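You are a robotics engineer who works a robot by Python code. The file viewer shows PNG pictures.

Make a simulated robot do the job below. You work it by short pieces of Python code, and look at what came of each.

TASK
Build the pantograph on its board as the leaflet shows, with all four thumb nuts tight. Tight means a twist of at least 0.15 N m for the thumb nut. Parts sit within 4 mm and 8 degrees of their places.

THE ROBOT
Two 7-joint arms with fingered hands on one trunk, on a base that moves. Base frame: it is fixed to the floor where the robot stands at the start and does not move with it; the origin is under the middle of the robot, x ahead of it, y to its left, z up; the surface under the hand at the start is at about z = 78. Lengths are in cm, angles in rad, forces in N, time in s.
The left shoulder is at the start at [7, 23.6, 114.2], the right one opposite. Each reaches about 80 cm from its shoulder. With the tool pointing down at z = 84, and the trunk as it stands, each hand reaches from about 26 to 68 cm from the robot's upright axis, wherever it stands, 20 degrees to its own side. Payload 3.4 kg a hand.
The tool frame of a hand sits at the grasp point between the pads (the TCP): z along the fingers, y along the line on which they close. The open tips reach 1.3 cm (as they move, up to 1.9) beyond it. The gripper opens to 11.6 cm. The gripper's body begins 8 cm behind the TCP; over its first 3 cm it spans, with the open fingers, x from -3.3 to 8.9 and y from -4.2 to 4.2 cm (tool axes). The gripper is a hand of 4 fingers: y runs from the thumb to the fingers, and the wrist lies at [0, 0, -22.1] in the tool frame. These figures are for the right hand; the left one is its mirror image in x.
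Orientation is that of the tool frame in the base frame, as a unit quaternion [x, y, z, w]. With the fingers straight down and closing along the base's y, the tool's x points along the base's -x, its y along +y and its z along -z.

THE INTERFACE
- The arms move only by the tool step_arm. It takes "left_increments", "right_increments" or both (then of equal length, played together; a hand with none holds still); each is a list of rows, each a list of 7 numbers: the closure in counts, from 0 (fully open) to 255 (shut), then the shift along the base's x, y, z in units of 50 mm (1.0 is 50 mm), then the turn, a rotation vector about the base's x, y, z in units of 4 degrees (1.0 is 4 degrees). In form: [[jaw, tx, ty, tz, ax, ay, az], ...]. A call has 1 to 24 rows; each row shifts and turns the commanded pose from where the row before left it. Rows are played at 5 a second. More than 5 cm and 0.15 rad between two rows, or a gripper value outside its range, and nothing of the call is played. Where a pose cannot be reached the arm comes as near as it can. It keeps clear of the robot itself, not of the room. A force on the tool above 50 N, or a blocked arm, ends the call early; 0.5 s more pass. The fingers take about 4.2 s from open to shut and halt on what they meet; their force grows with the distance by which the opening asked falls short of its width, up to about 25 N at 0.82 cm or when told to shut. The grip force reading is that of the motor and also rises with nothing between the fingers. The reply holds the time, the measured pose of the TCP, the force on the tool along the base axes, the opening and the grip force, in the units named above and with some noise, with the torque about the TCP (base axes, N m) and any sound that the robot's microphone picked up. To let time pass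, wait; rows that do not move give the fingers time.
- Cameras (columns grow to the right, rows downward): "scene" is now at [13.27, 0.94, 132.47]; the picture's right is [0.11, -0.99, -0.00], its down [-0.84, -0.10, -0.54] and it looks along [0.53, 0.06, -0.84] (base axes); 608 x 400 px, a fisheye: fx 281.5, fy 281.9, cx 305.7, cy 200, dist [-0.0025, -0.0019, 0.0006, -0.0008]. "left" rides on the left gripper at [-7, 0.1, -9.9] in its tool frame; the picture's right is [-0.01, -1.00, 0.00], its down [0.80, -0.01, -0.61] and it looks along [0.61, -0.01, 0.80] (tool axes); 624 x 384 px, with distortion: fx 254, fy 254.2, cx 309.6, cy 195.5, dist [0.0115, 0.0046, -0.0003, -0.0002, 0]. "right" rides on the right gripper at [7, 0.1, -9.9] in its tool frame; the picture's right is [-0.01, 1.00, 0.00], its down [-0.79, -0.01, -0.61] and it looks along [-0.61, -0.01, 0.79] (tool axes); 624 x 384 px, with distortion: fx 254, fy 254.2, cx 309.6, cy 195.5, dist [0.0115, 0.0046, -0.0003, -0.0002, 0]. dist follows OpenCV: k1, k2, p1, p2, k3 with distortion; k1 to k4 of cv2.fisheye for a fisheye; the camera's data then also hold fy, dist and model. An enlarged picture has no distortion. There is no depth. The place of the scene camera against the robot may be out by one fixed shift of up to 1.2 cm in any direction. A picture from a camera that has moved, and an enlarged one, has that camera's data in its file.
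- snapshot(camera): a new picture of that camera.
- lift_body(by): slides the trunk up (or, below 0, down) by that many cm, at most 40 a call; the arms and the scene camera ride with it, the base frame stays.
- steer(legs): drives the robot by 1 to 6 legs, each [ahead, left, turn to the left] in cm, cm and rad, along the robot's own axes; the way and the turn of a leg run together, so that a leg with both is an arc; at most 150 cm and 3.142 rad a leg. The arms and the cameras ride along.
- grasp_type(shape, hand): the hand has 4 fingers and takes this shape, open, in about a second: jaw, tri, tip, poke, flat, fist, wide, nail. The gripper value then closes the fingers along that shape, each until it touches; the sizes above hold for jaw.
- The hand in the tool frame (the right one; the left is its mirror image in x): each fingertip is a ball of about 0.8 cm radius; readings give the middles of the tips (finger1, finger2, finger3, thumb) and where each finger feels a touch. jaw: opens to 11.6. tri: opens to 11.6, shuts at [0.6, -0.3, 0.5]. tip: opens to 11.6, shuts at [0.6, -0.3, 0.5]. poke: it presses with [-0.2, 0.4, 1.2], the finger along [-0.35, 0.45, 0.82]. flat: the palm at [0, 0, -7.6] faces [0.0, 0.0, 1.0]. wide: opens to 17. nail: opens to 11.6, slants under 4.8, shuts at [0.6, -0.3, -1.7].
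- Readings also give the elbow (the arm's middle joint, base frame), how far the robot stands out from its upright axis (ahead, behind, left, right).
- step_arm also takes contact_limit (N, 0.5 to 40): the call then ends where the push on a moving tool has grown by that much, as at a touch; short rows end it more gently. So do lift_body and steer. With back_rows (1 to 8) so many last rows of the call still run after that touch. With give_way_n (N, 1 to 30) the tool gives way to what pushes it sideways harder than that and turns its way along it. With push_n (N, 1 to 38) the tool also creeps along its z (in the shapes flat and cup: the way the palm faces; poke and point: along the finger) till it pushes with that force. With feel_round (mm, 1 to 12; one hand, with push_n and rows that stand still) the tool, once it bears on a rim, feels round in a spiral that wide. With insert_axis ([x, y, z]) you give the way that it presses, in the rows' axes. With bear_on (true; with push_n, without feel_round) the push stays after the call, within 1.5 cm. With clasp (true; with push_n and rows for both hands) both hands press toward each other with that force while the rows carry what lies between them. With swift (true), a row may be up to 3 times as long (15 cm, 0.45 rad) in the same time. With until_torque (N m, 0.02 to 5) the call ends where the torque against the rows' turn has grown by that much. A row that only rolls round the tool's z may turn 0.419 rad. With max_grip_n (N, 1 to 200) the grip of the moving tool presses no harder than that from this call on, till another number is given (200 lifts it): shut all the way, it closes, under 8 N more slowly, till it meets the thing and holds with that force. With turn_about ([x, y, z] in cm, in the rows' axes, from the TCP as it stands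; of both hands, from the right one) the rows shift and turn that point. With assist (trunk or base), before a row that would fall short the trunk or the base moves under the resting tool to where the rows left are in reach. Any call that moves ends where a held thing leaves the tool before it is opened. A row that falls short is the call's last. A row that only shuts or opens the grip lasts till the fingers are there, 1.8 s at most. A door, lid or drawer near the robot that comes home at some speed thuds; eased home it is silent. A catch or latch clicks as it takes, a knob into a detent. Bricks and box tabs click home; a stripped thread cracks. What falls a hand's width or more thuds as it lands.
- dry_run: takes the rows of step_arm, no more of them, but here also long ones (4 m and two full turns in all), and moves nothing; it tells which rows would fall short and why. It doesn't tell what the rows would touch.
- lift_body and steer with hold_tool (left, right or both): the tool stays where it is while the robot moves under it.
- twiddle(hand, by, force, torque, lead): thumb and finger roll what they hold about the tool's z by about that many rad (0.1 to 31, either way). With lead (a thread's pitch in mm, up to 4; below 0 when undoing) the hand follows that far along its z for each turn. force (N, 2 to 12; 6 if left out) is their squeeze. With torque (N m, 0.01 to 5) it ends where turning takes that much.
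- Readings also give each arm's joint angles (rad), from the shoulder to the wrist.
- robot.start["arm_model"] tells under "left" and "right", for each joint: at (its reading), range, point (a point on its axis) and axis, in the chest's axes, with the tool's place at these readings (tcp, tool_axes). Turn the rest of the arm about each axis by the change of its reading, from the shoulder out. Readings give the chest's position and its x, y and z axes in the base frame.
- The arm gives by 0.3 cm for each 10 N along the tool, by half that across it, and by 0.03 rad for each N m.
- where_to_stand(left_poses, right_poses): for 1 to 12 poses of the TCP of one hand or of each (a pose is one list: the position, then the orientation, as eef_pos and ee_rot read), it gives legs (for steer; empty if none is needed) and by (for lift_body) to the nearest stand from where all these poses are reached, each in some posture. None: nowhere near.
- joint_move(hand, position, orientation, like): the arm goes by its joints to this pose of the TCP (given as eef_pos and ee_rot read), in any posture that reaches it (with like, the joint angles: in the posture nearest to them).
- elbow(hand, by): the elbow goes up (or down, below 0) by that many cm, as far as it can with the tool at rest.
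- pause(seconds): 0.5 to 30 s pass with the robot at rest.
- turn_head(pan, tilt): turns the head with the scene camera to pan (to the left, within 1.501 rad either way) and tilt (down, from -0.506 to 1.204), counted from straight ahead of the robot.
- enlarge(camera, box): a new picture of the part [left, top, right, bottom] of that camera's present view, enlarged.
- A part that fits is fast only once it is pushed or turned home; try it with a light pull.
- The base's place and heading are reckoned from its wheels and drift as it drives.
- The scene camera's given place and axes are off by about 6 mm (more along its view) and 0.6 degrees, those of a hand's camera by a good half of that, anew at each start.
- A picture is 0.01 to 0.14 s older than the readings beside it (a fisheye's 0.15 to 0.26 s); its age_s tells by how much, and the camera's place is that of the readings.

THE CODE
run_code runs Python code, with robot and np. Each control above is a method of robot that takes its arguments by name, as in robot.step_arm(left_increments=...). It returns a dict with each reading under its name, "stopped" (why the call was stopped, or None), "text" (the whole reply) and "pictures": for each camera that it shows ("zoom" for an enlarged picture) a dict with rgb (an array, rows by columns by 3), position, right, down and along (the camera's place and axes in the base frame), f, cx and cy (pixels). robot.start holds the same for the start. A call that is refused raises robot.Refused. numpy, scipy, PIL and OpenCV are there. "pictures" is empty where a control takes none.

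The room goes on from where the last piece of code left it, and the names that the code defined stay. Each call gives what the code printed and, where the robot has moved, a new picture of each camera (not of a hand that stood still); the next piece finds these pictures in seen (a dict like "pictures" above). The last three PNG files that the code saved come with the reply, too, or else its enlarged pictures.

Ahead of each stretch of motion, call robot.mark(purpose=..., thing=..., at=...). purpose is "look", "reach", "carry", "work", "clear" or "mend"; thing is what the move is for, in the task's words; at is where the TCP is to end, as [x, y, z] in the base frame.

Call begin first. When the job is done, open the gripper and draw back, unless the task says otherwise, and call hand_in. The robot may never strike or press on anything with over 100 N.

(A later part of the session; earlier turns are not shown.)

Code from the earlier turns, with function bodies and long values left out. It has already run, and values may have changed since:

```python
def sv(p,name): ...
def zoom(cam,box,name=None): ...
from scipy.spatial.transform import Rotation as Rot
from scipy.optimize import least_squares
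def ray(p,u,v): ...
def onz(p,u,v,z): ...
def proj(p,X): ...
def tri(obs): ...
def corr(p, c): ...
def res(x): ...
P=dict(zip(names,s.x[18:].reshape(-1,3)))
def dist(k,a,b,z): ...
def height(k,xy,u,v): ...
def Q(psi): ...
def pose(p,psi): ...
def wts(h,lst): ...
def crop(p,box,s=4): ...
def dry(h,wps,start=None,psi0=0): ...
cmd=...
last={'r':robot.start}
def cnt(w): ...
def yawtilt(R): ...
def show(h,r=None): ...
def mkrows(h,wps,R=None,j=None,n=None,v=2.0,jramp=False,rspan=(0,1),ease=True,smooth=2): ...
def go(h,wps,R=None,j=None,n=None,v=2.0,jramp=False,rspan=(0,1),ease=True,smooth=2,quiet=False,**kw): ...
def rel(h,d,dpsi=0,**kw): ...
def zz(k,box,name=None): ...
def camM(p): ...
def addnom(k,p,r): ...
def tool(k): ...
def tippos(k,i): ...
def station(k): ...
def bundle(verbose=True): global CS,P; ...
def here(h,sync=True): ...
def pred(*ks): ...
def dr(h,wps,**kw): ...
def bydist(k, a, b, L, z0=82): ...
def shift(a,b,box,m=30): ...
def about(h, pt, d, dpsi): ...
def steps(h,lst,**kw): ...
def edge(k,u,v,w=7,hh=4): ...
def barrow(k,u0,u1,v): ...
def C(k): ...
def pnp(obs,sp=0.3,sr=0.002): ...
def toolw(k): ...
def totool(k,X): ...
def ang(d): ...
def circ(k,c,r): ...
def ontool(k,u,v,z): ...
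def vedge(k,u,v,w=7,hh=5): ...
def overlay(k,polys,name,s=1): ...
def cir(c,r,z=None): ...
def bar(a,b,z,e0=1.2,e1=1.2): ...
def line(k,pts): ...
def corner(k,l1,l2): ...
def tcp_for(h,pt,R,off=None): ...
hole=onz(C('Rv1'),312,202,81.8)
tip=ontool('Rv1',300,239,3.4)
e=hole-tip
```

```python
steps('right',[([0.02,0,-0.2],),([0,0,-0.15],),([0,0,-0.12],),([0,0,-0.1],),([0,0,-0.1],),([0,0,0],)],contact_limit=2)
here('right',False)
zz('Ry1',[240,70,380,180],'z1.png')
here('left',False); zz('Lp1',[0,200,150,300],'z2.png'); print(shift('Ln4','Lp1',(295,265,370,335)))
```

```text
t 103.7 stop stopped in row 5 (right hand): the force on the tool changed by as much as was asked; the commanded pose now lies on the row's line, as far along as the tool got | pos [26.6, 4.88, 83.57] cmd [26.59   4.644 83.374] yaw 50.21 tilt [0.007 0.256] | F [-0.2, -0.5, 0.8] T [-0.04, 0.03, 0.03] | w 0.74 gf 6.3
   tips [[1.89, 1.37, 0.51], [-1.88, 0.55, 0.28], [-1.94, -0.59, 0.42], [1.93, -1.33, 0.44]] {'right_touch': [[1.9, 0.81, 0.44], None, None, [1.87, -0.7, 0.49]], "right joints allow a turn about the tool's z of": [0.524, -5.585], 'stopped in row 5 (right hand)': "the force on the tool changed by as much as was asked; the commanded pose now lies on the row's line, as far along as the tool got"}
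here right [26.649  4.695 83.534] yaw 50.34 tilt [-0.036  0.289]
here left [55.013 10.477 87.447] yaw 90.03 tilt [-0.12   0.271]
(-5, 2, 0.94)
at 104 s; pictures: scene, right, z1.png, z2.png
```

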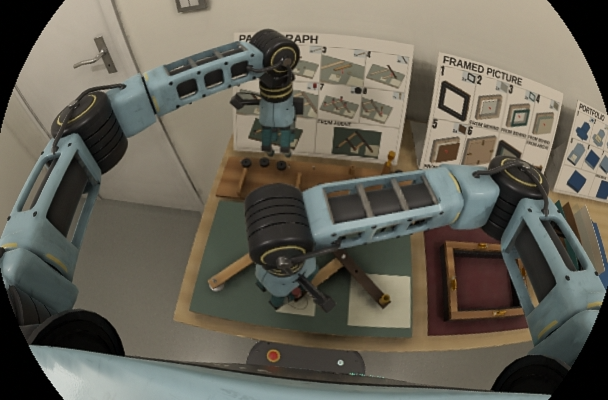

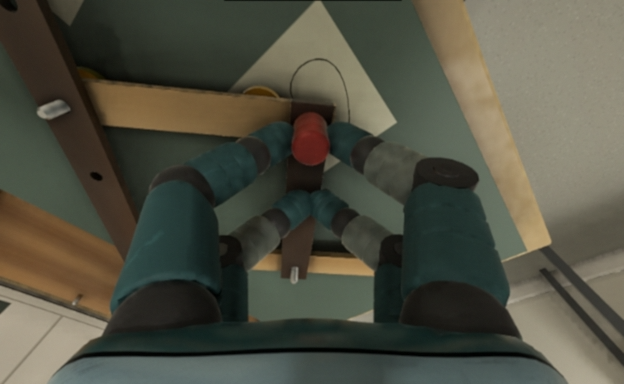

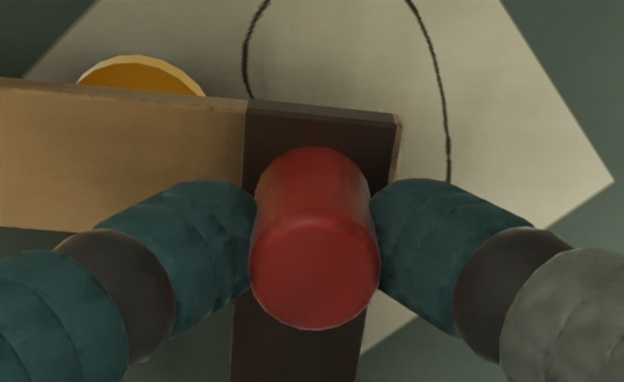

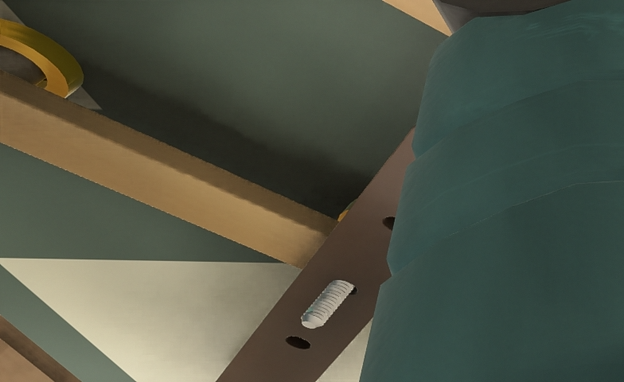

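```python
here('right')
robot.mark(purpose='clear',thing='red pin',at=[47,-20,92])
steps('right',[([0,0,0],0,cnt(3.3)),([0,0,0],)])
wp=[[26.65,4.7,89.5],[34,-4,91],[47,-20,92]]
print(dr('right',wp,R=90,rspan=(0.2,0.95),n=18))
go('right',wp,R=90,rspan=(0.2,0.95),n=18)
zz('SB',[240,200,360,310],'z1.png')
here('left'); zz('Lq1',[265,85,369,149],'z2.png'); zz('Lq2',[275,12,379,76],'z3.png'); pred('Lq1','Lq2','SB')
```

```text
here right [26.649  4.695 83.534] yaw 50.34 tilt [-0.036  0.289]
t 105.0 stop None | pos [26.6, 4.85, 83.59] cmd [26.649  4.695 83.534] yaw 50.31 tilt [0.061 0.409] | F [-0.1, 0.0, -0.5] T [-0.02, 0.02, 0.01] | w 3.18 gf 0.1
   tips [[1.91, 2.54, 0.57], [-1.89, 2.42, 0.57], [-1.9, -2.34, 0.54], [1.92, -2.36, 0.5]] {'left_mean force': [-0.07, -0.15, -0.08], 'right_mean force': [-0.08, -0.39, 0.78], "right joints allow a turn about the tool's z of": [0.524, -5.585]}
every row is in reach
right fingertips at the last pose, as now bent (base frame): [[44.5, -21.8, 91.6], [44.6, -18.0, 91.6], [49.4, -18.1, 91.6], [49.4, -21.9, 91.6]]
t 109.7 stop None | pos [47.11, -19.95, 92.1] cmd [ 47. -20.  92.] yaw 89.84 tilt [0.243 0.081] | F [0.5, -0.9, 0.3] T [0.02, 0.01, 0.01] | w 3.18 gf 0.2
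   tips [[1.91, 2.54, 0.57], [-1.89, 2.42, 0.57], [-1.9, -2.34, 0.54], [1.92, -2.36, 0.5]] {"right joints allow a turn about the tool's z of": [2.094, -3.84]}
here left [55.157 10.322 87.596] yaw 90.06 tilt [0.002 0.358]
Lq1 {'N3': [291.0, 199.0]}
Lq2 {'N2': [300.0, 211.0]}
SB {'D0': [554.0, 11.0], 'r1': [340.0, 125.0], 'r2': [512.0, 316.0], 'r3': [344.0, 452.0], 'Q1': [555.0, 379.0], 'q1': [391.0, 440.0], 'q2': [210.0, 418.0], 'q3': [183.0, 584.0], 'q4': [376.0, 608.0], 'sA2': [339.0, 95.0], 'sB1': [518.0, 293.0], 'hB0': [292.0, 490.0], 'sA1': [118.0, 248.0], 'sA1r': [118.0, 246.0], 'hD1': [290.0, 486.0]}
at 110 s; pictures: scene, right, z1.png, z2.png, z3.png
```

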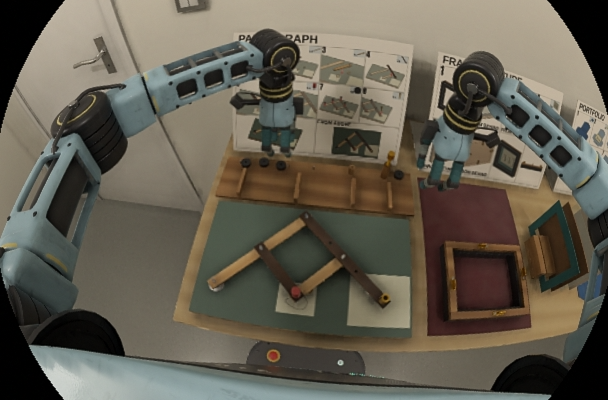

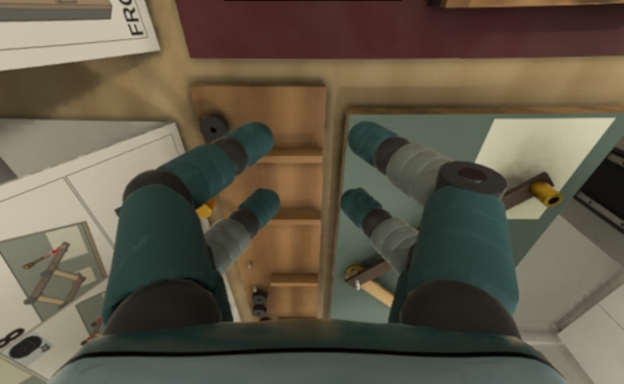

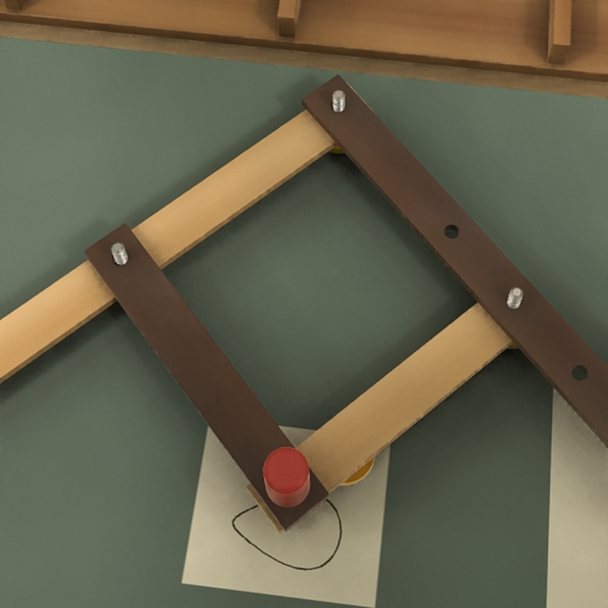

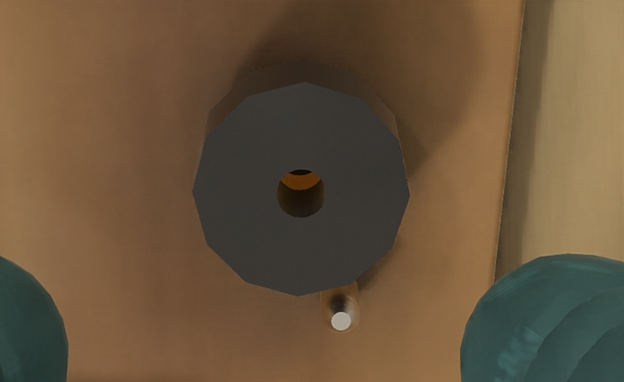

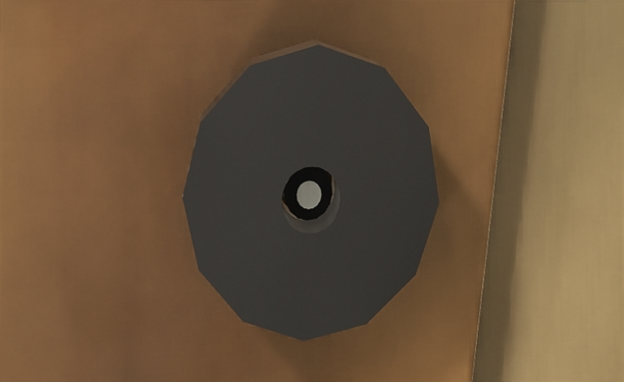

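```python
pnp([('Lq1','N3',301,193),('Lq2','N2',311,200)],sp=0.12)
T=tcp_for('left',[*P['N3'][:2],79.7],74,off=[-1.9,0.06,0.45]); print(T)
robot.mark(purpose='reach',thing='thumb nut',at=T.tolist())
r=robot.grasp_type(shape='tip',hand='left'); last['r']=r; cmd['left']['j']=0; show('left')
cmd['left']['p'],cmd['left']['R']=toolw('Lq1')
go('left',T+[0,0,2.3],R=74,j=cnt(3.3),n=15)
here('left',False)
zz('Lr1',[240,75,380,165],'z1.png'); pred('Lr1')
```

```text
pnp Lq world shift [-0.096 -0.093 -0.067] rot deg [-0.015  0.026 -0.026] res [-0.2 -0.3  0.1  0.3]
[54.918  8.951 80.15 ]
t 110.6 stop None | pos [55.14, 10.16, 87.46] cmd [55.157 10.322 87.596] yaw 90.16 tilt [-0.081  0.243] | F [0.6, -0.8, -0.7] T [0.0, -0.01, 0.03] | w 11.54 gf 0.1
   tips [[-1.9, 6.34, 0.54], [1.92, 6.39, 0.44], [1.9, -6.53, 0.49], [-1.89, -6.45, 0.46]] {}
t 114.0 stop None | pos [55.02, 8.96, 82.49] cmd [54.918  8.951 82.45 ] yaw 74.31 tilt [-0.138  0.183] | F [-0.1, -0.1, 0.3] T [0.02, -0.01, 0.0] | w 3.18 gf 0.1
   tips [[-1.9, 2.36, 0.49], [1.92, 2.39, 0.48], [1.97, -2.46, 0.44], [-1.88, -2.4, 0.49]] {"left joints allow a turn about the tool's z of": [3.491, -2.443]}
here left [54.774  8.95  82.483] yaw 74.23 tilt [-0.176  0.195]
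Lr1 {'N3': [321.0, 218.0]}
at 114 s; pictures: scene, left, z1.png
```

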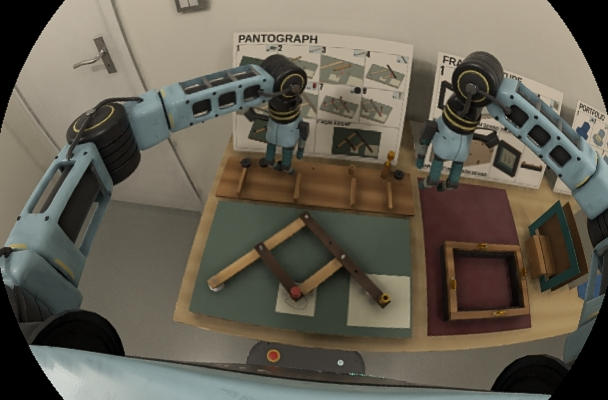

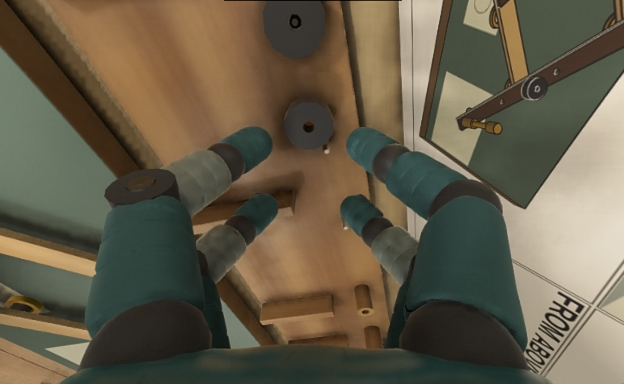

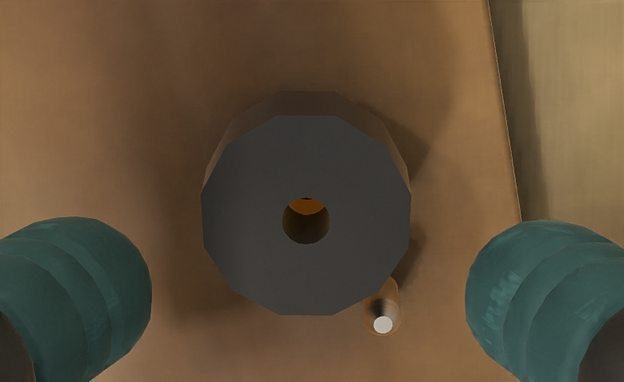

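```python
print('corners',dist('Lq1',(193,190),(410,194),80.1),dist('Lq2',(183,196),(439,203),80.1),'flats',dist('Lr1',(202,218),(411,218),80.1),'hole',dist('Lr1',(282,221),(330,221),80.1))
print('knob h',height('Lr1',onz(C('Lr1'),306,116,80.1),306,91))
print(totool('Lr1',ontool('Lr1',79,290,0.5)),totool('Lr1',ontool('Lr1',538,294,0.5)))
nn=onz(C('Lr1'),306,221,80.1); print(nn,totool('Lr1',nn))
here('left')
T=tcp_for('left',[nn[0],nn[1],79.68],cmd['left']['R'],off=[-1.9,0.07,0.45])
go('left',[T+[0,0,1.3],T],n=6,contact_limit=3)
here('left',False)
zz('Ls1',[240,100,380,190],'z1.png'); zz('SC',[255,135,305,185],'z2.png')
```

```text
corners 2.499280755166009 2.505943600193111 flats 2.4446914457657156 hole 0.5624471150371029
knob h [55.516 11.972 79.17 ]
[-1.902  2.405  0.5  ] [-1.91  -2.334  0.5  ]
[55.206 10.802 80.1  ] [-1.894  0.078  2.388]
here left [54.774  8.95  82.483] yaw 74.23 tilt [-0.176  0.195]
t 115.5 stop None | pos [54.9, 8.81, 80.25] cmd [54.758  8.953 80.125] yaw 74.31 tilt [-0.161  0.022] | F [-0.2, -0.3, 1.0] T [-0.03, -0.07, -0.02] | w 3.18 gf 0.0
   tips [[-1.9, 2.36, 0.49], [1.92, 2.39, 0.48], [1.97, -2.46, 0.44], [-1.88, -2.4, 0.49]] {'left_touch': [None, None, None, [-1.58, -2.59, 1.39]], "left joints allow a turn about the tool's z of": [3.491, -2.443]}
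here left [54.794  8.986 80.113] yaw 74.24 tilt [-0.119  0.175]
at 116 s; pictures: scene, left, z1.png, z2.png
```

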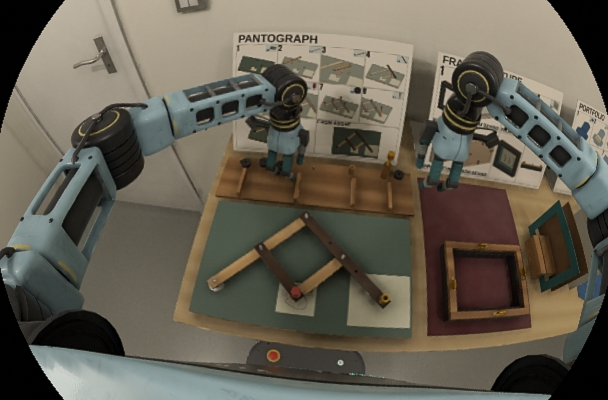

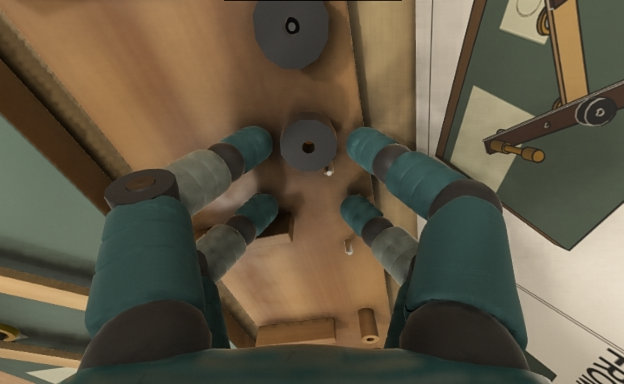

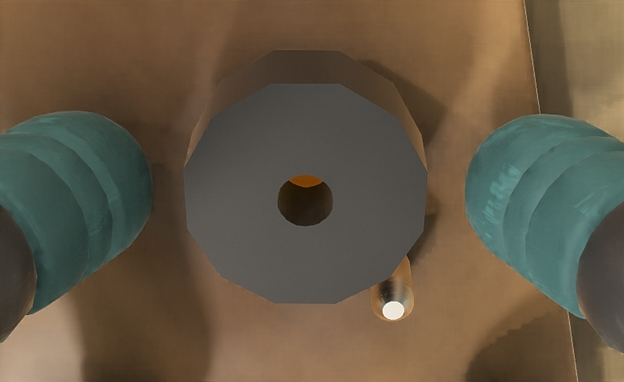

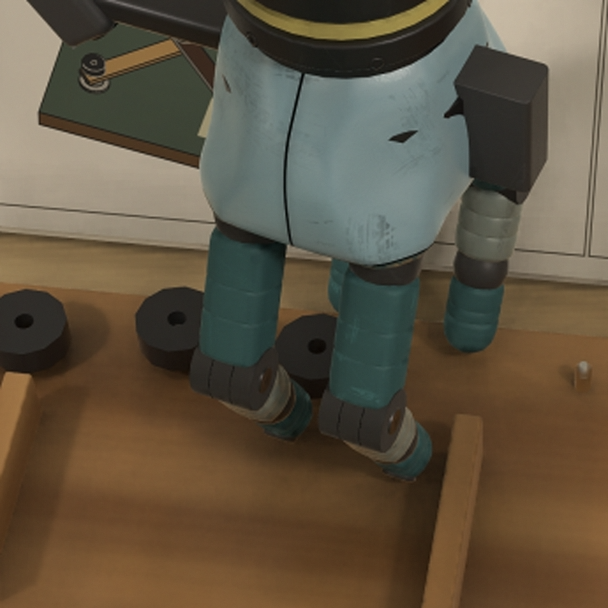

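```python
z=bydist('Ls1',(186,197),(427,197),2.43); print(z,totool('Ls1',onz(C('Ls1'),305,200.5,z)))
here('left')
steps('left',[([0,0,0.15],),([0,0,0],0,255),([0,0,0],),([0,0,0],)],max_grip_n=6)
here('left',False)
zz('Lt1',[240,100,380,190],'z1.png')
```

```text
79.94525809712218 [-1.905  0.069  0.173]
here left [54.794  8.986 80.113] yaw 74.24 tilt [-0.119  0.175]
t 118.0 stop None | pos [54.91, 8.8, 80.3] cmd [54.794  8.986 80.263] yaw 74.31 tilt [-0.161  0.022] | F [0.0, 0.7, 0.4] T [0.0, 0.0, 0.04] | w 1.16 gf 6.3
   tips [[-1.88, 1.89, 0.35], [1.93, 0.41, 0.48], [1.86, -0.8, 0.33], [-1.91, -1.61, 0.37]] {'left_mean force': [0.11, 0.06, 0.24], 'left_touch': [[-1.82, 1.29, 0.46], None, None, [-1.92, -1.06, 0.37]], 'right_mean force': [0.09, -0.07, 0.18], "left joints allow a turn about the tool's z of": [3.491, -2.443]}
here left [54.804  8.975 80.164] yaw 74.24 tilt [-0.121  0.167]
at 118 s; pictures: scene, left, z1.png
```

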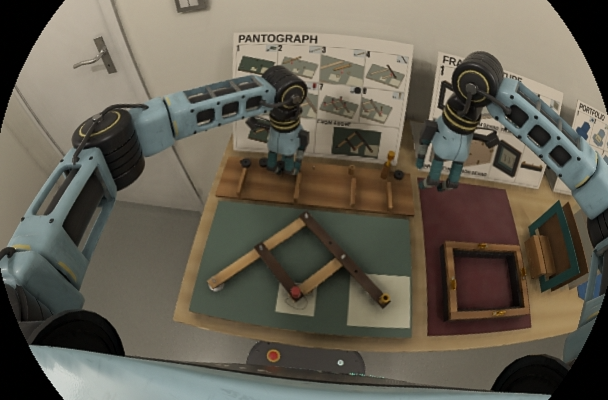

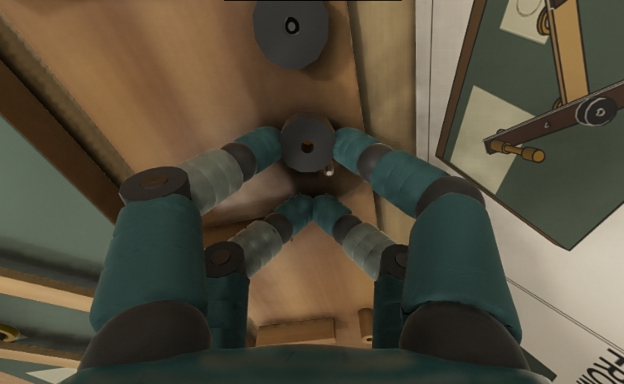

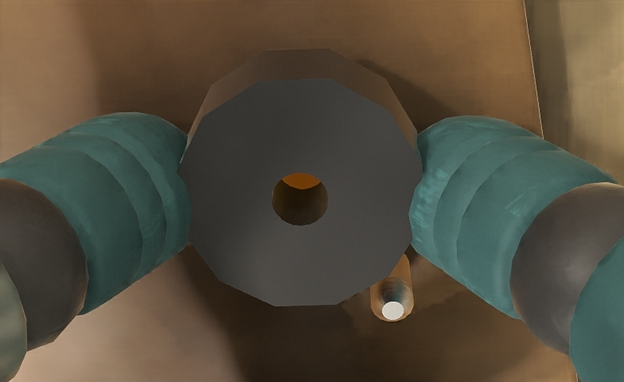

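```python
pnp([('SB','q3',182,583)],sp=0.03)
ZS=83.05
P['sA2']=onz(C('SB'),338,95,ZS);P['sA1']=onz(C('SB'),118,248,ZS);P['sB1']=onz(C('SB'),517,293,ZS);print(P['sA2'],P['sA1'],P['sB1'])
NB=np.array([-1.9,0.12,1.5])
T=tcp_for('left',P['sA2']+[0,0,3.6],130,off=NB); print(T)
robot.mark(purpose='carry',thing='thumb nut',at=(T-[0,0,3.8]).tolist())
here('left')
p0=cmd['left']['p']
wp=[p0+[0,0,5],[48,5,T[2]+0.5],T]
print(dr('left',wp,R=130,rspan=(0.2,1),n=16))
go('left',wp,R=130,rspan=(0.2,1),n=16)
here('left',False)
zz('Lu1',[230,80,390,185],'z1.png'); zz('SD',[280,180,330,230],'z2.png'); here('right',False); zz('RA1',[310,255,414,325],'z3.png'); pred('Lu1','SD','RA1')
```

```text
pnp SB world shift [-0.002 -0.003 -0.001] rot deg [-0.038  0.022 -0.003] res [0.1 0.1]
[40.782  3.141 83.05 ] [33.056 10.939 83.05 ] [32.886 -4.586 83.05 ]
[42.095  1.763 88.15 ]
here left [54.804  8.975 80.164] yaw 74.24 tilt [-0.121  0.167]
every row is in reach
left fingertips at the last pose, as now bent (base frame): [[39.6, 2.0, 87.8], [43.1, 0.0, 87.8], [44.1, 0.8, 87.9], [42.2, 4.2, 87.8]]
t 121.6 stop None | pos [42.13, 1.61, 88.26] cmd [42.095  1.763 88.15 ] yaw 129.84 tilt [0.152 0.055] | F [-1.0, 0.1, -1.2] T [0.04, 0.01, 0.02] | w 1.15 gf 6.1
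   tips [[-1.91, 1.9, 0.43], [1.93, 0.41, 0.48], [1.86, -0.8, 0.33], [-1.91, -1.61, 0.37]] {'left_touch': [[-1.76, 1.37, 0.4], None, None, [-1.92, -1.01, 0.42]], "left joints allow a turn about the tool's z of": [5.061, -0.873]}
here left [42.114  1.78  88.35 ] yaw 129.66 tilt [0.111 0.316]
here right [ 47.044 -20.141  91.896] yaw 89.93 tilt [ 0.207 -0.119]
Lu1 {'r1': [306.0, 57.0], 'sA2': [302.0, 101.0]}
SD {'A1t': [8.0, 137.0], 'A2t': [423.0, 177.0], 'C2': [40.0, 54.0], 'C3': [170.0, 66.0], 'Cs': [437.0, 46.0], 'r1': [319.0, 433.0], 'sA2': [318.0, 383.0]}
RA1 {'A1t': [16.0, 360.0], 'A2t': [15.0, 124.0], 'r1': [277.0, 95.0], 'sA2': [297.0, 192.0], 'sA1': [548.0, 354.0], 'sA1r': [546.0, 357.0]}
at 122 s; pictures: scene, left, z1.png, z2.png, z3.png
```

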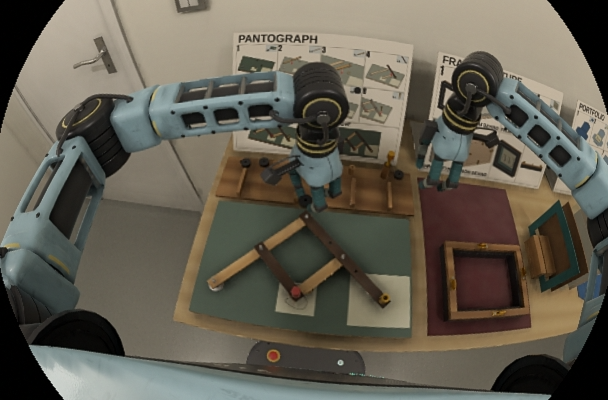

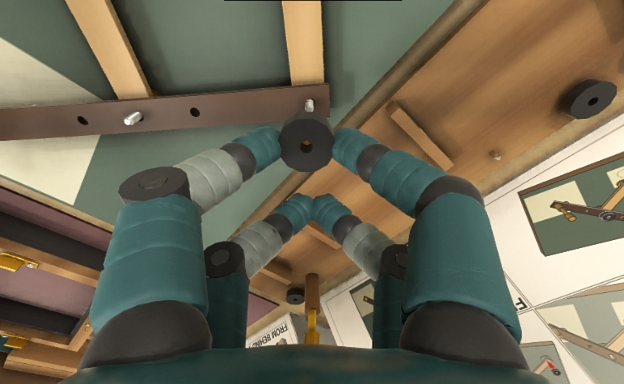

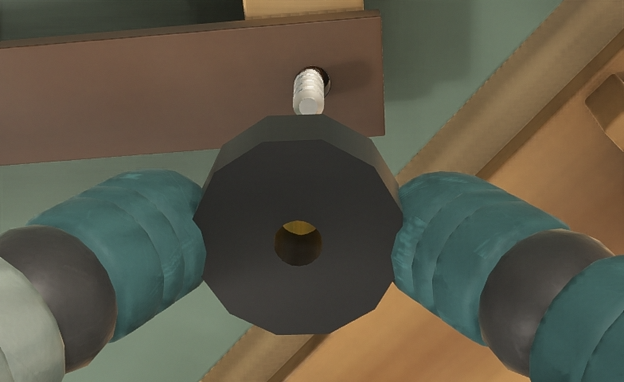

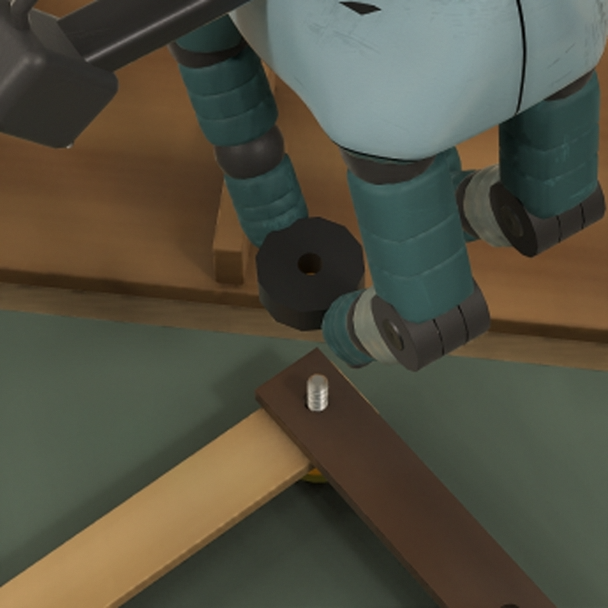

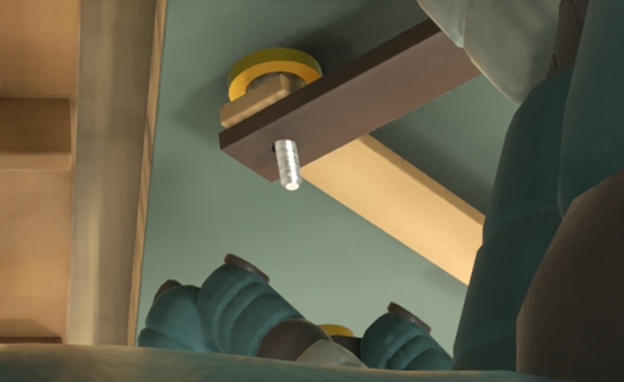

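```python
def nutfit(k,uc,vb,vf,vr,hole,AF=2.41,H=None,fixtilt=False,zprior=None,sgn=-1):
    # rows: bottom front, top front, top rear ; hole=(u,v)
    e=[vedge(k,uc,v,w=5,hh=12) for v in(vb,vf,vr)]
    p,R=toolw(k)
    def pts(x):
        c=np.array(x[:3]); t=x[3]; f=np.array([sgn*np.cos(t),0,np.sin(t)]); ax=np.array([-sgn*np.sin(t),0,np.cos(t)])
        return [c+f*AF/2+ax*x[4],c+f*AF/2,c-f*AF/2,c],ax
    def res(x):
        q=[proj(C(k),p+R.apply(X)) for X in pts(x)[0]]
        r=[q[i][1]-e[i] for i in range(3)]+[q[3][0]-hole[0],(q[3][1]-hole[1])*0.5]
        if fixtilt: r.append(x[3]*1000)
        if H: r.append((x[4]-H)*1000)
        if zprior is not None: r.append((x[2]-zprior)/0.08)
        return r
    s=least_squares(res,[sgn*1.9,0,0.1,0,1.0]); ax=pts(s.x)[1]
    print(k,np.round(e,1),'top',s.x[:3],'tilt %.1f'%np.degrees(s.x[3]),'H %.3f'%s.x[4],'res',np.round(s.fun,1),'bottom',s.x[:3]+1.4*ax)
    return s.x,s.x[:3]+1.4*ax
x0,_=nutfit('Ls1',305,50,84,303,(305,200.5),fixtilt=True); HK=x0[4]
nutfit('Lr1',305,91,116,315,(306,221),fixtilt=True)
nutfit('Lt1',300,49,80,306,(300,199),H=HK,zprior=x0[2]+0.05)
x,nb=nutfit('Lu1',298,114,139,334,(298,243),H=HK,zprior=x0[2]+0.05)
print(tri([(C('RA1'),291,186),(C('SD'),317,382),(C('Lu1'),308,105)]))
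for z in(82.95,83.05,83.15): print(z,totool('Lu1',onz(C('Lu1'),308,105,z)))
print('C width z',bydist('Lu1',(150,vedge('Lu1',150,35)),(158,vedge('Lu1',158,152)),2.005))
```

```text
Ls1 [ 49.7  83.1 303.2] top [-1.953  0.068  0.072] tilt 0.0 H 0.900 res [ 0. -0. -0.  0.  0.  0.] bottom [-1.953  0.068  1.472]
Lr1 [ 90.5 114.9 314.7] top [-1.952  0.076  2.253] tilt -0.0 H 0.896 res [-0.   0.   0.   0.  -0.2 -0. ] bottom [-1.952  0.076  3.653]
Lt1 [ 48.7  78.6 305.1] top [-1.993  0.118  0.031] tilt 2.4 H 0.900 res [ 0.6 -0.  -0.6  0.  -0.1  0.  -1.1] bottom [-1.934  0.118  1.43 ]
Lu1 [114.1 139.8 334.2] top [-1.988  0.16   0.041] tilt 2.5 H 0.900 res [ 0.6 -0.1 -0.6  0.  -0.1  0.  -1. ] bottom [-1.927  0.16   1.44 ]
(array([40.916,  3.136, 82.9  ]), [np.float64(0.0127549884695768), np.float64(0.029192804209192305), np.float64(0.028731862289898144)])
82.95 [-1.778  0.086  5.405]
83.05 [-1.812  0.085  5.305]
83.15 [-1.846  0.085  5.205]
C width z 82.07164556313532
at 122 s; pictures: none, as the robot has not moved
```

```python
zz('Lu2',[70,85,210,150],'z1.png'); zz('Lu3',[520,60,624,135],'z2.png'); pred('Lu2','Lu3')
```

```text
Lu2 {'r2': [351.0, 146.0], 'Q1': [177.0, 134.0], 'sB1': [244.0, 206.0]}
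Lu3 {'C2': [92.0, 193.0], 'N2': [411.0, 214.0]}
at 122 s; pictures: z1.png, z2.png
```

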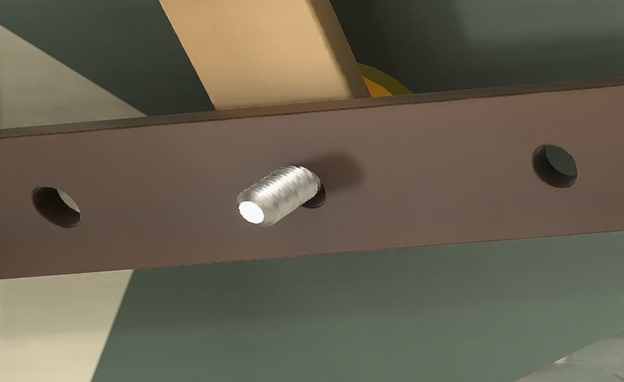

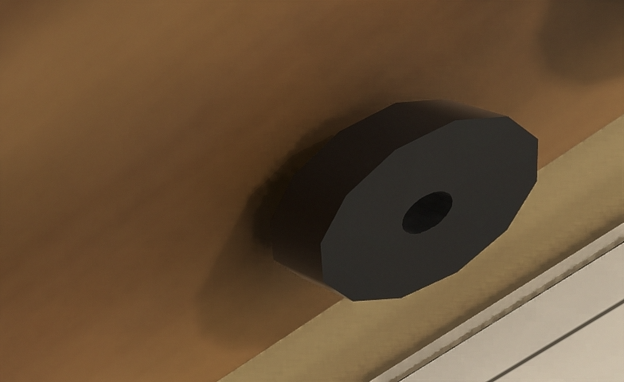

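```python
pnp([('Lu2','Q1',182,137),('Lu3','N2',427,212)],sp=0.2)
s2,e=tri([(C('SD'),317,382),(C('Lu1'),308,105)]); print(s2,e, tri([(C('SB'),517,293),(C('Lu2'),251,213)]))
print('C z',bydist('Lu2',(57,206),(555,166),7.36))
s2=onz(C('Lu1'),308,105,83.05); print(s2)
p,R=toolw('Lu1'); cmd['left']['p'],cmd['left']['R']=p,R
t=x[3]; ax=R.apply([np.sin(t),0,np.cos(t)]); rv=np.cross(ax,[0,0,-1]); R2=Rot.from_rotvec(rv)*R
T=s2+[0,0,0.35]-R2.apply(nb); print(T,T-p,np.degrees(rv))
go('left',[T+[0,0,1.2],T],R=R2,n=7,rspan=(0,0.6))
here('left',False)
zz('Lv1',[200,70,420,205],'z1.png'); zz('SE',[280,180,330,230],'z2.png'); here('right',False); zz('RB1',[310,255,414,325],'z3.png'); pred('Lv1')
```

```text
pnp Lu world shift [-0.078 -0.085 -0.073] rot deg [ 0.008 -0.007 -0.111] res [-0.  -0.2 -0.   0.2]
[40.758  3.133 83.196] [np.float64(0.019962278476521916), np.float64(0.019962278476516472)] (array([32.905, -4.607, 83.062]), [np.float64(0.0303760610229307), np.float64(0.030376061022924967)])
C z 81.85576920767653
[40.803  3.079 83.05 ]
[42.192  1.648 84.754] [ 0.165 -0.039 -3.522] [1.615 1.719 0.   ]
t 124.2 stop None | pos [42.42, 1.67, 84.77] cmd [42.192  1.648 84.754] yaw 129.68 tilt [-1.416  1.298] | F [-0.4, 0.3, -0.2] T [0.01, 0.0, 0.01] | w 1.15 gf 5.7
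   tips [[-1.91, 1.9, 0.43], [1.93, 0.41, 0.48], [1.86, -0.8, 0.33], [-1.91, -1.61, 0.37]] {'left_touch': [[-1.81, 1.25, 0.37], None, None, [-1.83, -0.99, 0.41]], "left joints allow a turn about the tool's z of": [5.061, -1.047]}
here left [42.371  1.805 84.738] yaw 129.67 tilt [-1.4    1.367]
here right [ 47.044 -20.141  91.896] yaw 89.93 tilt [ 0.209 -0.119]
Lv1 {'r1': [298.0, 125.0], 'sA2': [291.0, 171.0]}
at 124 s; pictures: scene, left, z1.png, z2.png, z3.png
```

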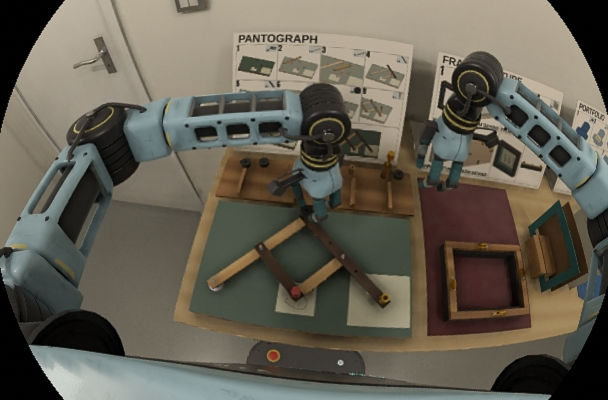

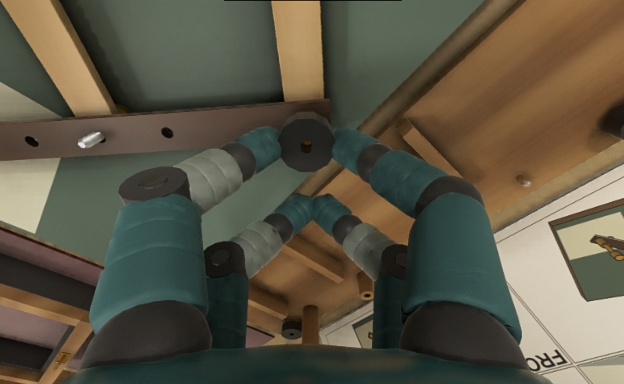

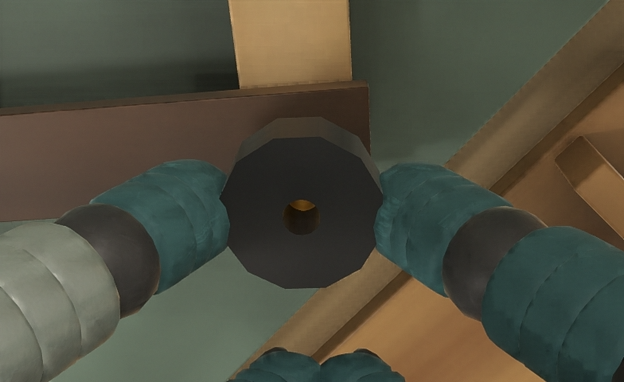

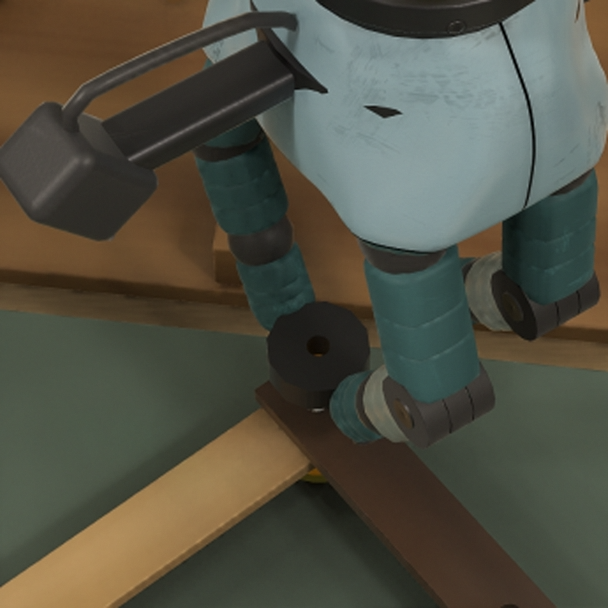

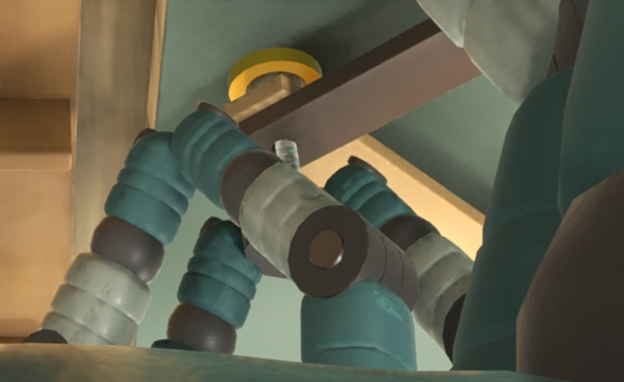

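```python
P['cC']=onz(C('Lu1'),381,16,81.85); P['hC1']=onz(C('Lu2'),555,166,81.85); P['sB1L']=onz(C('Lu2'),251,213,83.05)
zz('Lv2',[50,100,190,170],'z1.png'); pred('Lv1','Lv2')
```

```text
Lv1 {'r1': [298.0, 125.0], 'sA2': [291.0, 171.0], 'cC': [360.0, 90.0]}
Lv2 {'r2': [292.0, 155.0], 'Q1': [89.0, 140.0], 'sB1': [128.0, 237.0], 'hC1': [512.0, 183.0], 'sB1L': [130.0, 242.0]}
at 124 s; pictures: z1.png
```

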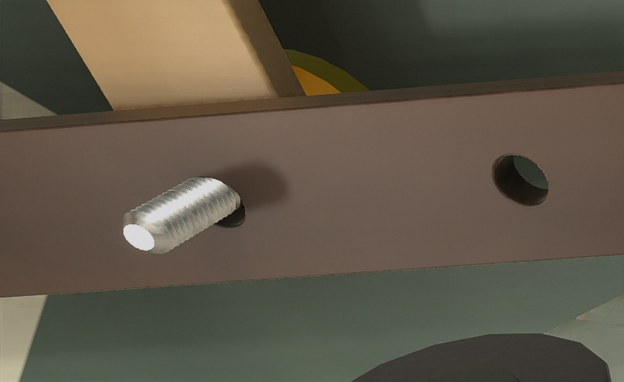

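```python
pnp([('Lv1','cC',368,86),('Lv2','hC1',521,180),('Lv2','sB1L',138,238)],sp=0.2)
p,R=toolw('Lv1'); b=p+R.apply(nb); tp=p+R.apply(x[:3]); print(b,s2-b)
print('scene: nut top',onz(C('SE'),318,346,tp[2])-onz(C('SD'),317,382,83.05),'hand',tp-s2)
```

```text
pnp Lv world shift [-0.059 -0.13  -0.019] rot deg [-0.     0.011 -0.029] res [-0.1  0.5  0.1 -0.7 -0.   0.4]
[40.92   3.088 83.346] [-0.118 -0.009 -0.296]
scene: nut top [ 0.028 -0.019  1.696] hand [0.113 0.023 1.696]
at 124 s; pictures: none, as the robot has not moved
```

```python
cmd['left']['p']=p
steps('left',[([-0.09,0,-0.05],),([0,0,-0.1],),([0,0,-0.1],),([0,0,-0.1],),([0,0,-0.1],),([0,0,-0.1],),([0,0,-0.1],),([0,0,-0.1],),([0,0,-0.1],),([0,0,0],)],contact_limit=2)
here('left',False)
zz('Lw1',[200,70,420,205],'z1.png'); zz('Lw2',[50,100,190,170],'z2.png'); zz('RC1',[310,255,414,325],'z3.png'); pred('Lw1','Lw2')
```

```text
t 126.3 stop None | pos [42.31, 1.67, 83.89] cmd [42.217  1.673 83.868] yaw 129.69 tilt [-1.367  1.402] | F [0.0, 0.4, -0.4] T [0.03, -0.02, 0.04] | w 1.15 gf 5.7
   tips [[-1.91, 1.9, 0.43], [1.93, 0.41, 0.48], [1.86, -0.8, 0.33], [-1.91, -1.61, 0.37]] {'left_touch': [[-1.79, 1.27, 0.47], None, None, [-1.85, -0.99, 0.4]], "left joints allow a turn about the tool's z of": [5.061, -1.222]}
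here left [42.188  1.861 83.868] yaw 129.63 tilt [-1.399  1.249]
Lw1 {'r1': [302.0, 147.0], 'sA2': [296.0, 201.0], 'cC': [368.0, 114.0]}
Lw2 {'r2': [263.0, 193.0], 'Q1': [52.0, 176.0], 'sB1': [85.0, 286.0], 'hC1': [490.0, 227.0], 'sB1L': [87.0, 292.0]}
at 126 s; pictures: scene, left, z1.png, z2.png, z3.png
```

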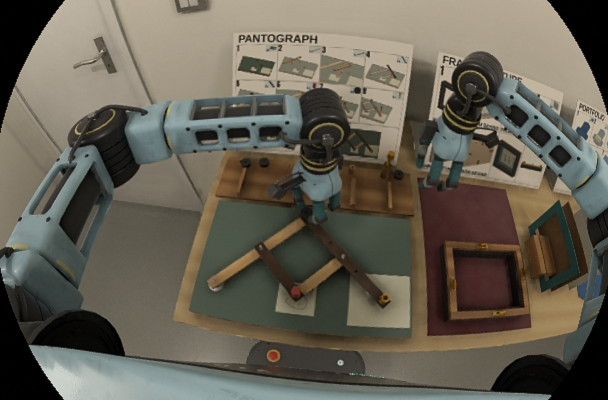

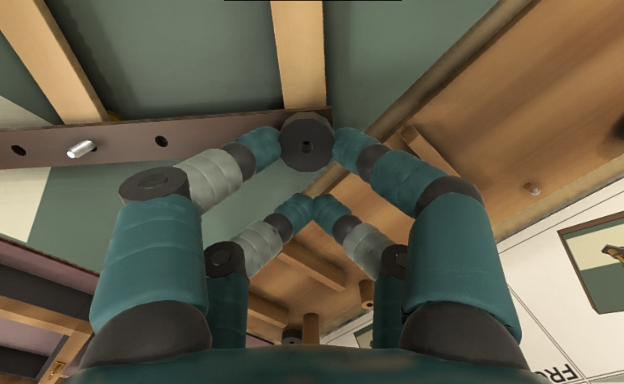

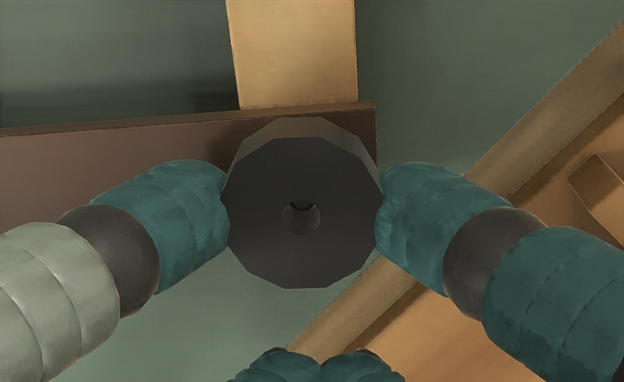

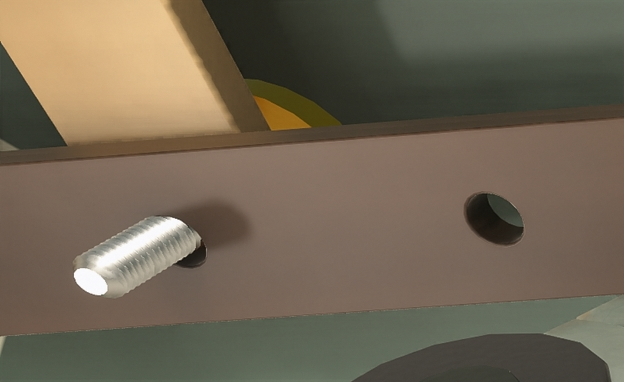

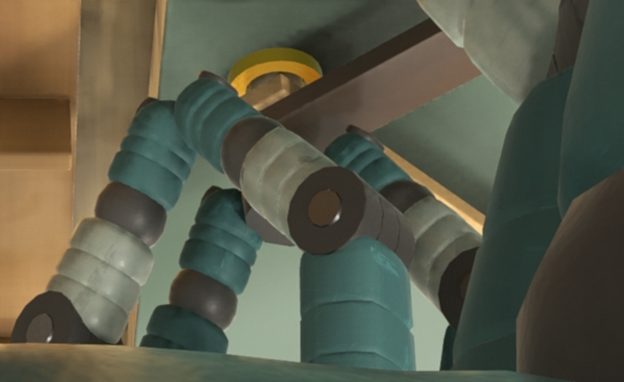

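```python
steps('left',[([0,0,-0.08],)]*8+[([0,0,0],)],contact_limit=1.5)
here('left',False)
zz('Lx1',[200,70,420,205],'z1.png'); zz('Lx2',[40,110,180,180],'z2.png'); pred('Lx1','Lx2')
```

```text
t 127.9 stop stopped in row 5 (left hand): the force on the tool changed by as much as was asked; the commanded pose now lies on the row's line, as far along as the tool got | pos [42.33, 1.63, 83.61] cmd [42.217  1.673 83.228] yaw 129.69 tilt [-1.367  1.402] | F [-0.2, -1.0, 0.3] T [0.03, 0.01, 0.02] | w 1.15 gf 5.7
   tips [[-1.91, 1.9, 0.43], [1.93, 0.41, 0.48], [1.86, -0.8, 0.33], [-1.91, -1.61, 0.37]] {'left_touch': [[-1.79, 1.36, 0.42], None, None, [-1.94, -1.05, 0.35]], "left joints allow a turn about the tool's z of": [5.061, -1.222], 'stopped in row 5 (left hand)': "the force on the tool changed by as much as was asked; the commanded pose now lies on the row's line, as far along as the tool got"}
here left [42.243  1.749 83.658] yaw 129.72 tilt [-1.531  1.367]
Lx1 {'r1': [304.0, 145.0], 'sA2': [297.0, 199.0], 'cC': [372.0, 111.0]}
Lx2 {'r2': [294.0, 144.0], 'Q1': [80.0, 127.0], 'sB1': [109.0, 238.0], 'hC1': [525.0, 178.0], 'sB1L': [112.0, 244.0]}
at 128 s; pictures: scene, z1.png, z2.png
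```

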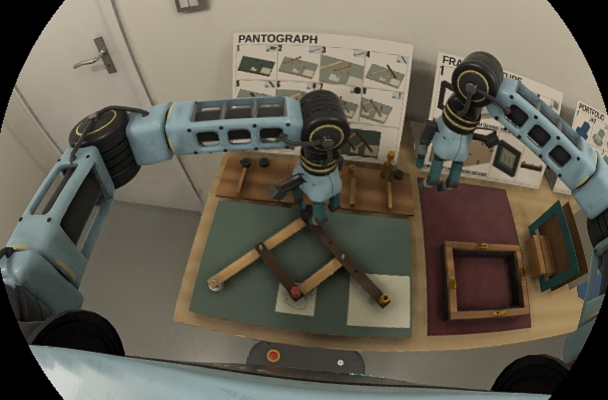

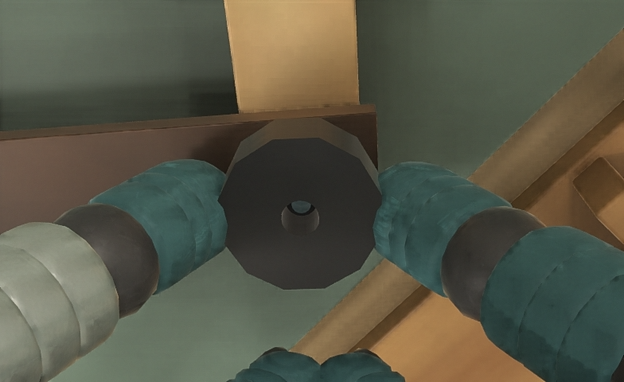

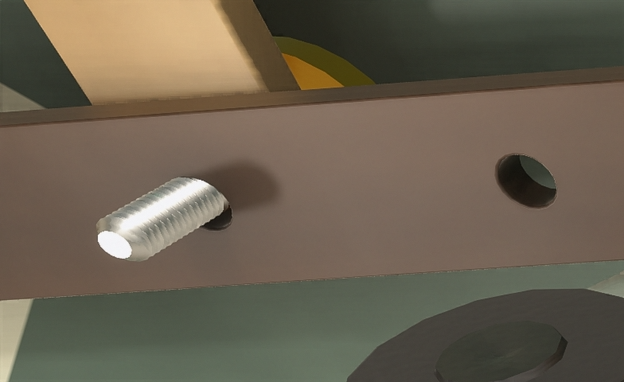

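```python
pnp([('Lx1','cC',377,111),('Lx2','hC1',526,181),('Lx2','sB1L',114,245)],sp=0.2)
p,R=toolw('Lx1'); print('nut bottom',p+R.apply(nb))
cmd['left']['p'],cmd['left']['R']=p,R
rv=np.degrees(np.cross(R.apply([0,0,1]),[0,0,-1]))
piv=R.apply([-1.95,0.16,0.4])
steps('left',[([0,0,0],rv/2),([0,0,0],rv/2)],turn_about=piv.tolist())
here('left')
robot.mark(purpose='work',thing='thumb nut',at=cmd['left']['p'].tolist())
r=robot.twiddle(hand='left',by=0.2,force=5,lead=1.0,torque=0.2); last['r']=r; print(r['text'])
here('left')
zz('Ly1',[200,70,420,205],'z1.png')
```

```text
pnp Lx world shift [-0.028 -0.044 -0.072] rot deg [-0.038  0.047 -0.047] res [-1.   0.6  1.8 -1.2 -1.1  0.8]
nut bottom [40.811  3.109 82.216]
t 128.6 stop None | pos [42.31, 1.67, 83.72] cmd [42.203  1.695 83.586] yaw 129.79 tilt [0.298 0.367] | F [0.0, 0.2, 0.1] T [-0.01, 0.0, 0.02] | w 1.15 gf 6.4
   tips [[-1.91, 1.9, 0.43], [1.93, 0.41, 0.48], [1.86, -0.8, 0.33], [-1.91, -1.61, 0.37]] {'left_touch': [[-1.79, 1.24, 0.42], None, None, [-1.9, -0.98, 0.41]], "left joints allow a turn about the tool's z of": [5.061, -1.222]}
here left [42.166  1.815 83.738] yaw 129.64 tilt [0.135 0.469]
clock: 131.9
left_eef_pos: [42.31, 1.71, 83.73]
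left_ee_rot: [0.859, -0.512, -0.002, -0.003]
left_wrist_force: [0.6, -0.9, -0.2]
left_mean force: [-0.8, -0.79, 0.44]
left_torque: [0.0, 0.02, -0.01]
left_grip_width: 1.64
left_grasp_force: 0.1
left_shape: tip
left_fingertips: [[-1.86, 2.26, 0.41], [1.88, 0.87, 0.47], [1.9, -1.21, 0.43], [-1.95, -1.66, 0.4]]
left_joint angles: [1.379, 0.361, -1.614, 1.716, -1.77, 1.494, 1.864]
left_elbow: [32.95, 30.69, 109.4]
right_eef_pos: [47.1, -19.96, 92.09]
right_ee_rot: [-0.706, 0.708, -0.001, 0.003]
right_wrist_force: [-0.5, -0.1, -0.5]
right_mean force: [0.23, 0.12, 0.34]
right_torque: [0.05, 0.01, -0.03]
right_grip_width: 3.18
right_grasp_force: 0.0
right_shape: tri
right_fingertips: [[1.91, 2.54, 0.57], [-1.89, 2.42, 0.57], [-1.9, -2.34, 0.54], [1.92, -2.36, 0.5]]
right_joint angles: [1.407, 0.871, -1.372, 1.829, -1.66, 1.663, 0.946]
right_elbow: [26.7, -42.69, 111.47]
trunk travel left (down, up): [-64.9, 29.1]
robot x, y, heading: [-0.04, -0.39, 0.0]
stands out: [53.1, 26.3, 36.2, 49.7]
chest position: [0.31, -0.16, 114.23]
chest axes: [[1.0, 0.0001, -0.003], [-0.0001, 1.0, 0.0007], [0.003, -0.0007, 1.0]]
head pan, tilt: [0.115, 1.002]
fingers rolled: 0.209
strokes: 1
here left [42.227  1.818 83.73 ] yaw 118.45 tilt [0.026 0.491]
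at 132 s; pictures: scene, left, z1.png
```

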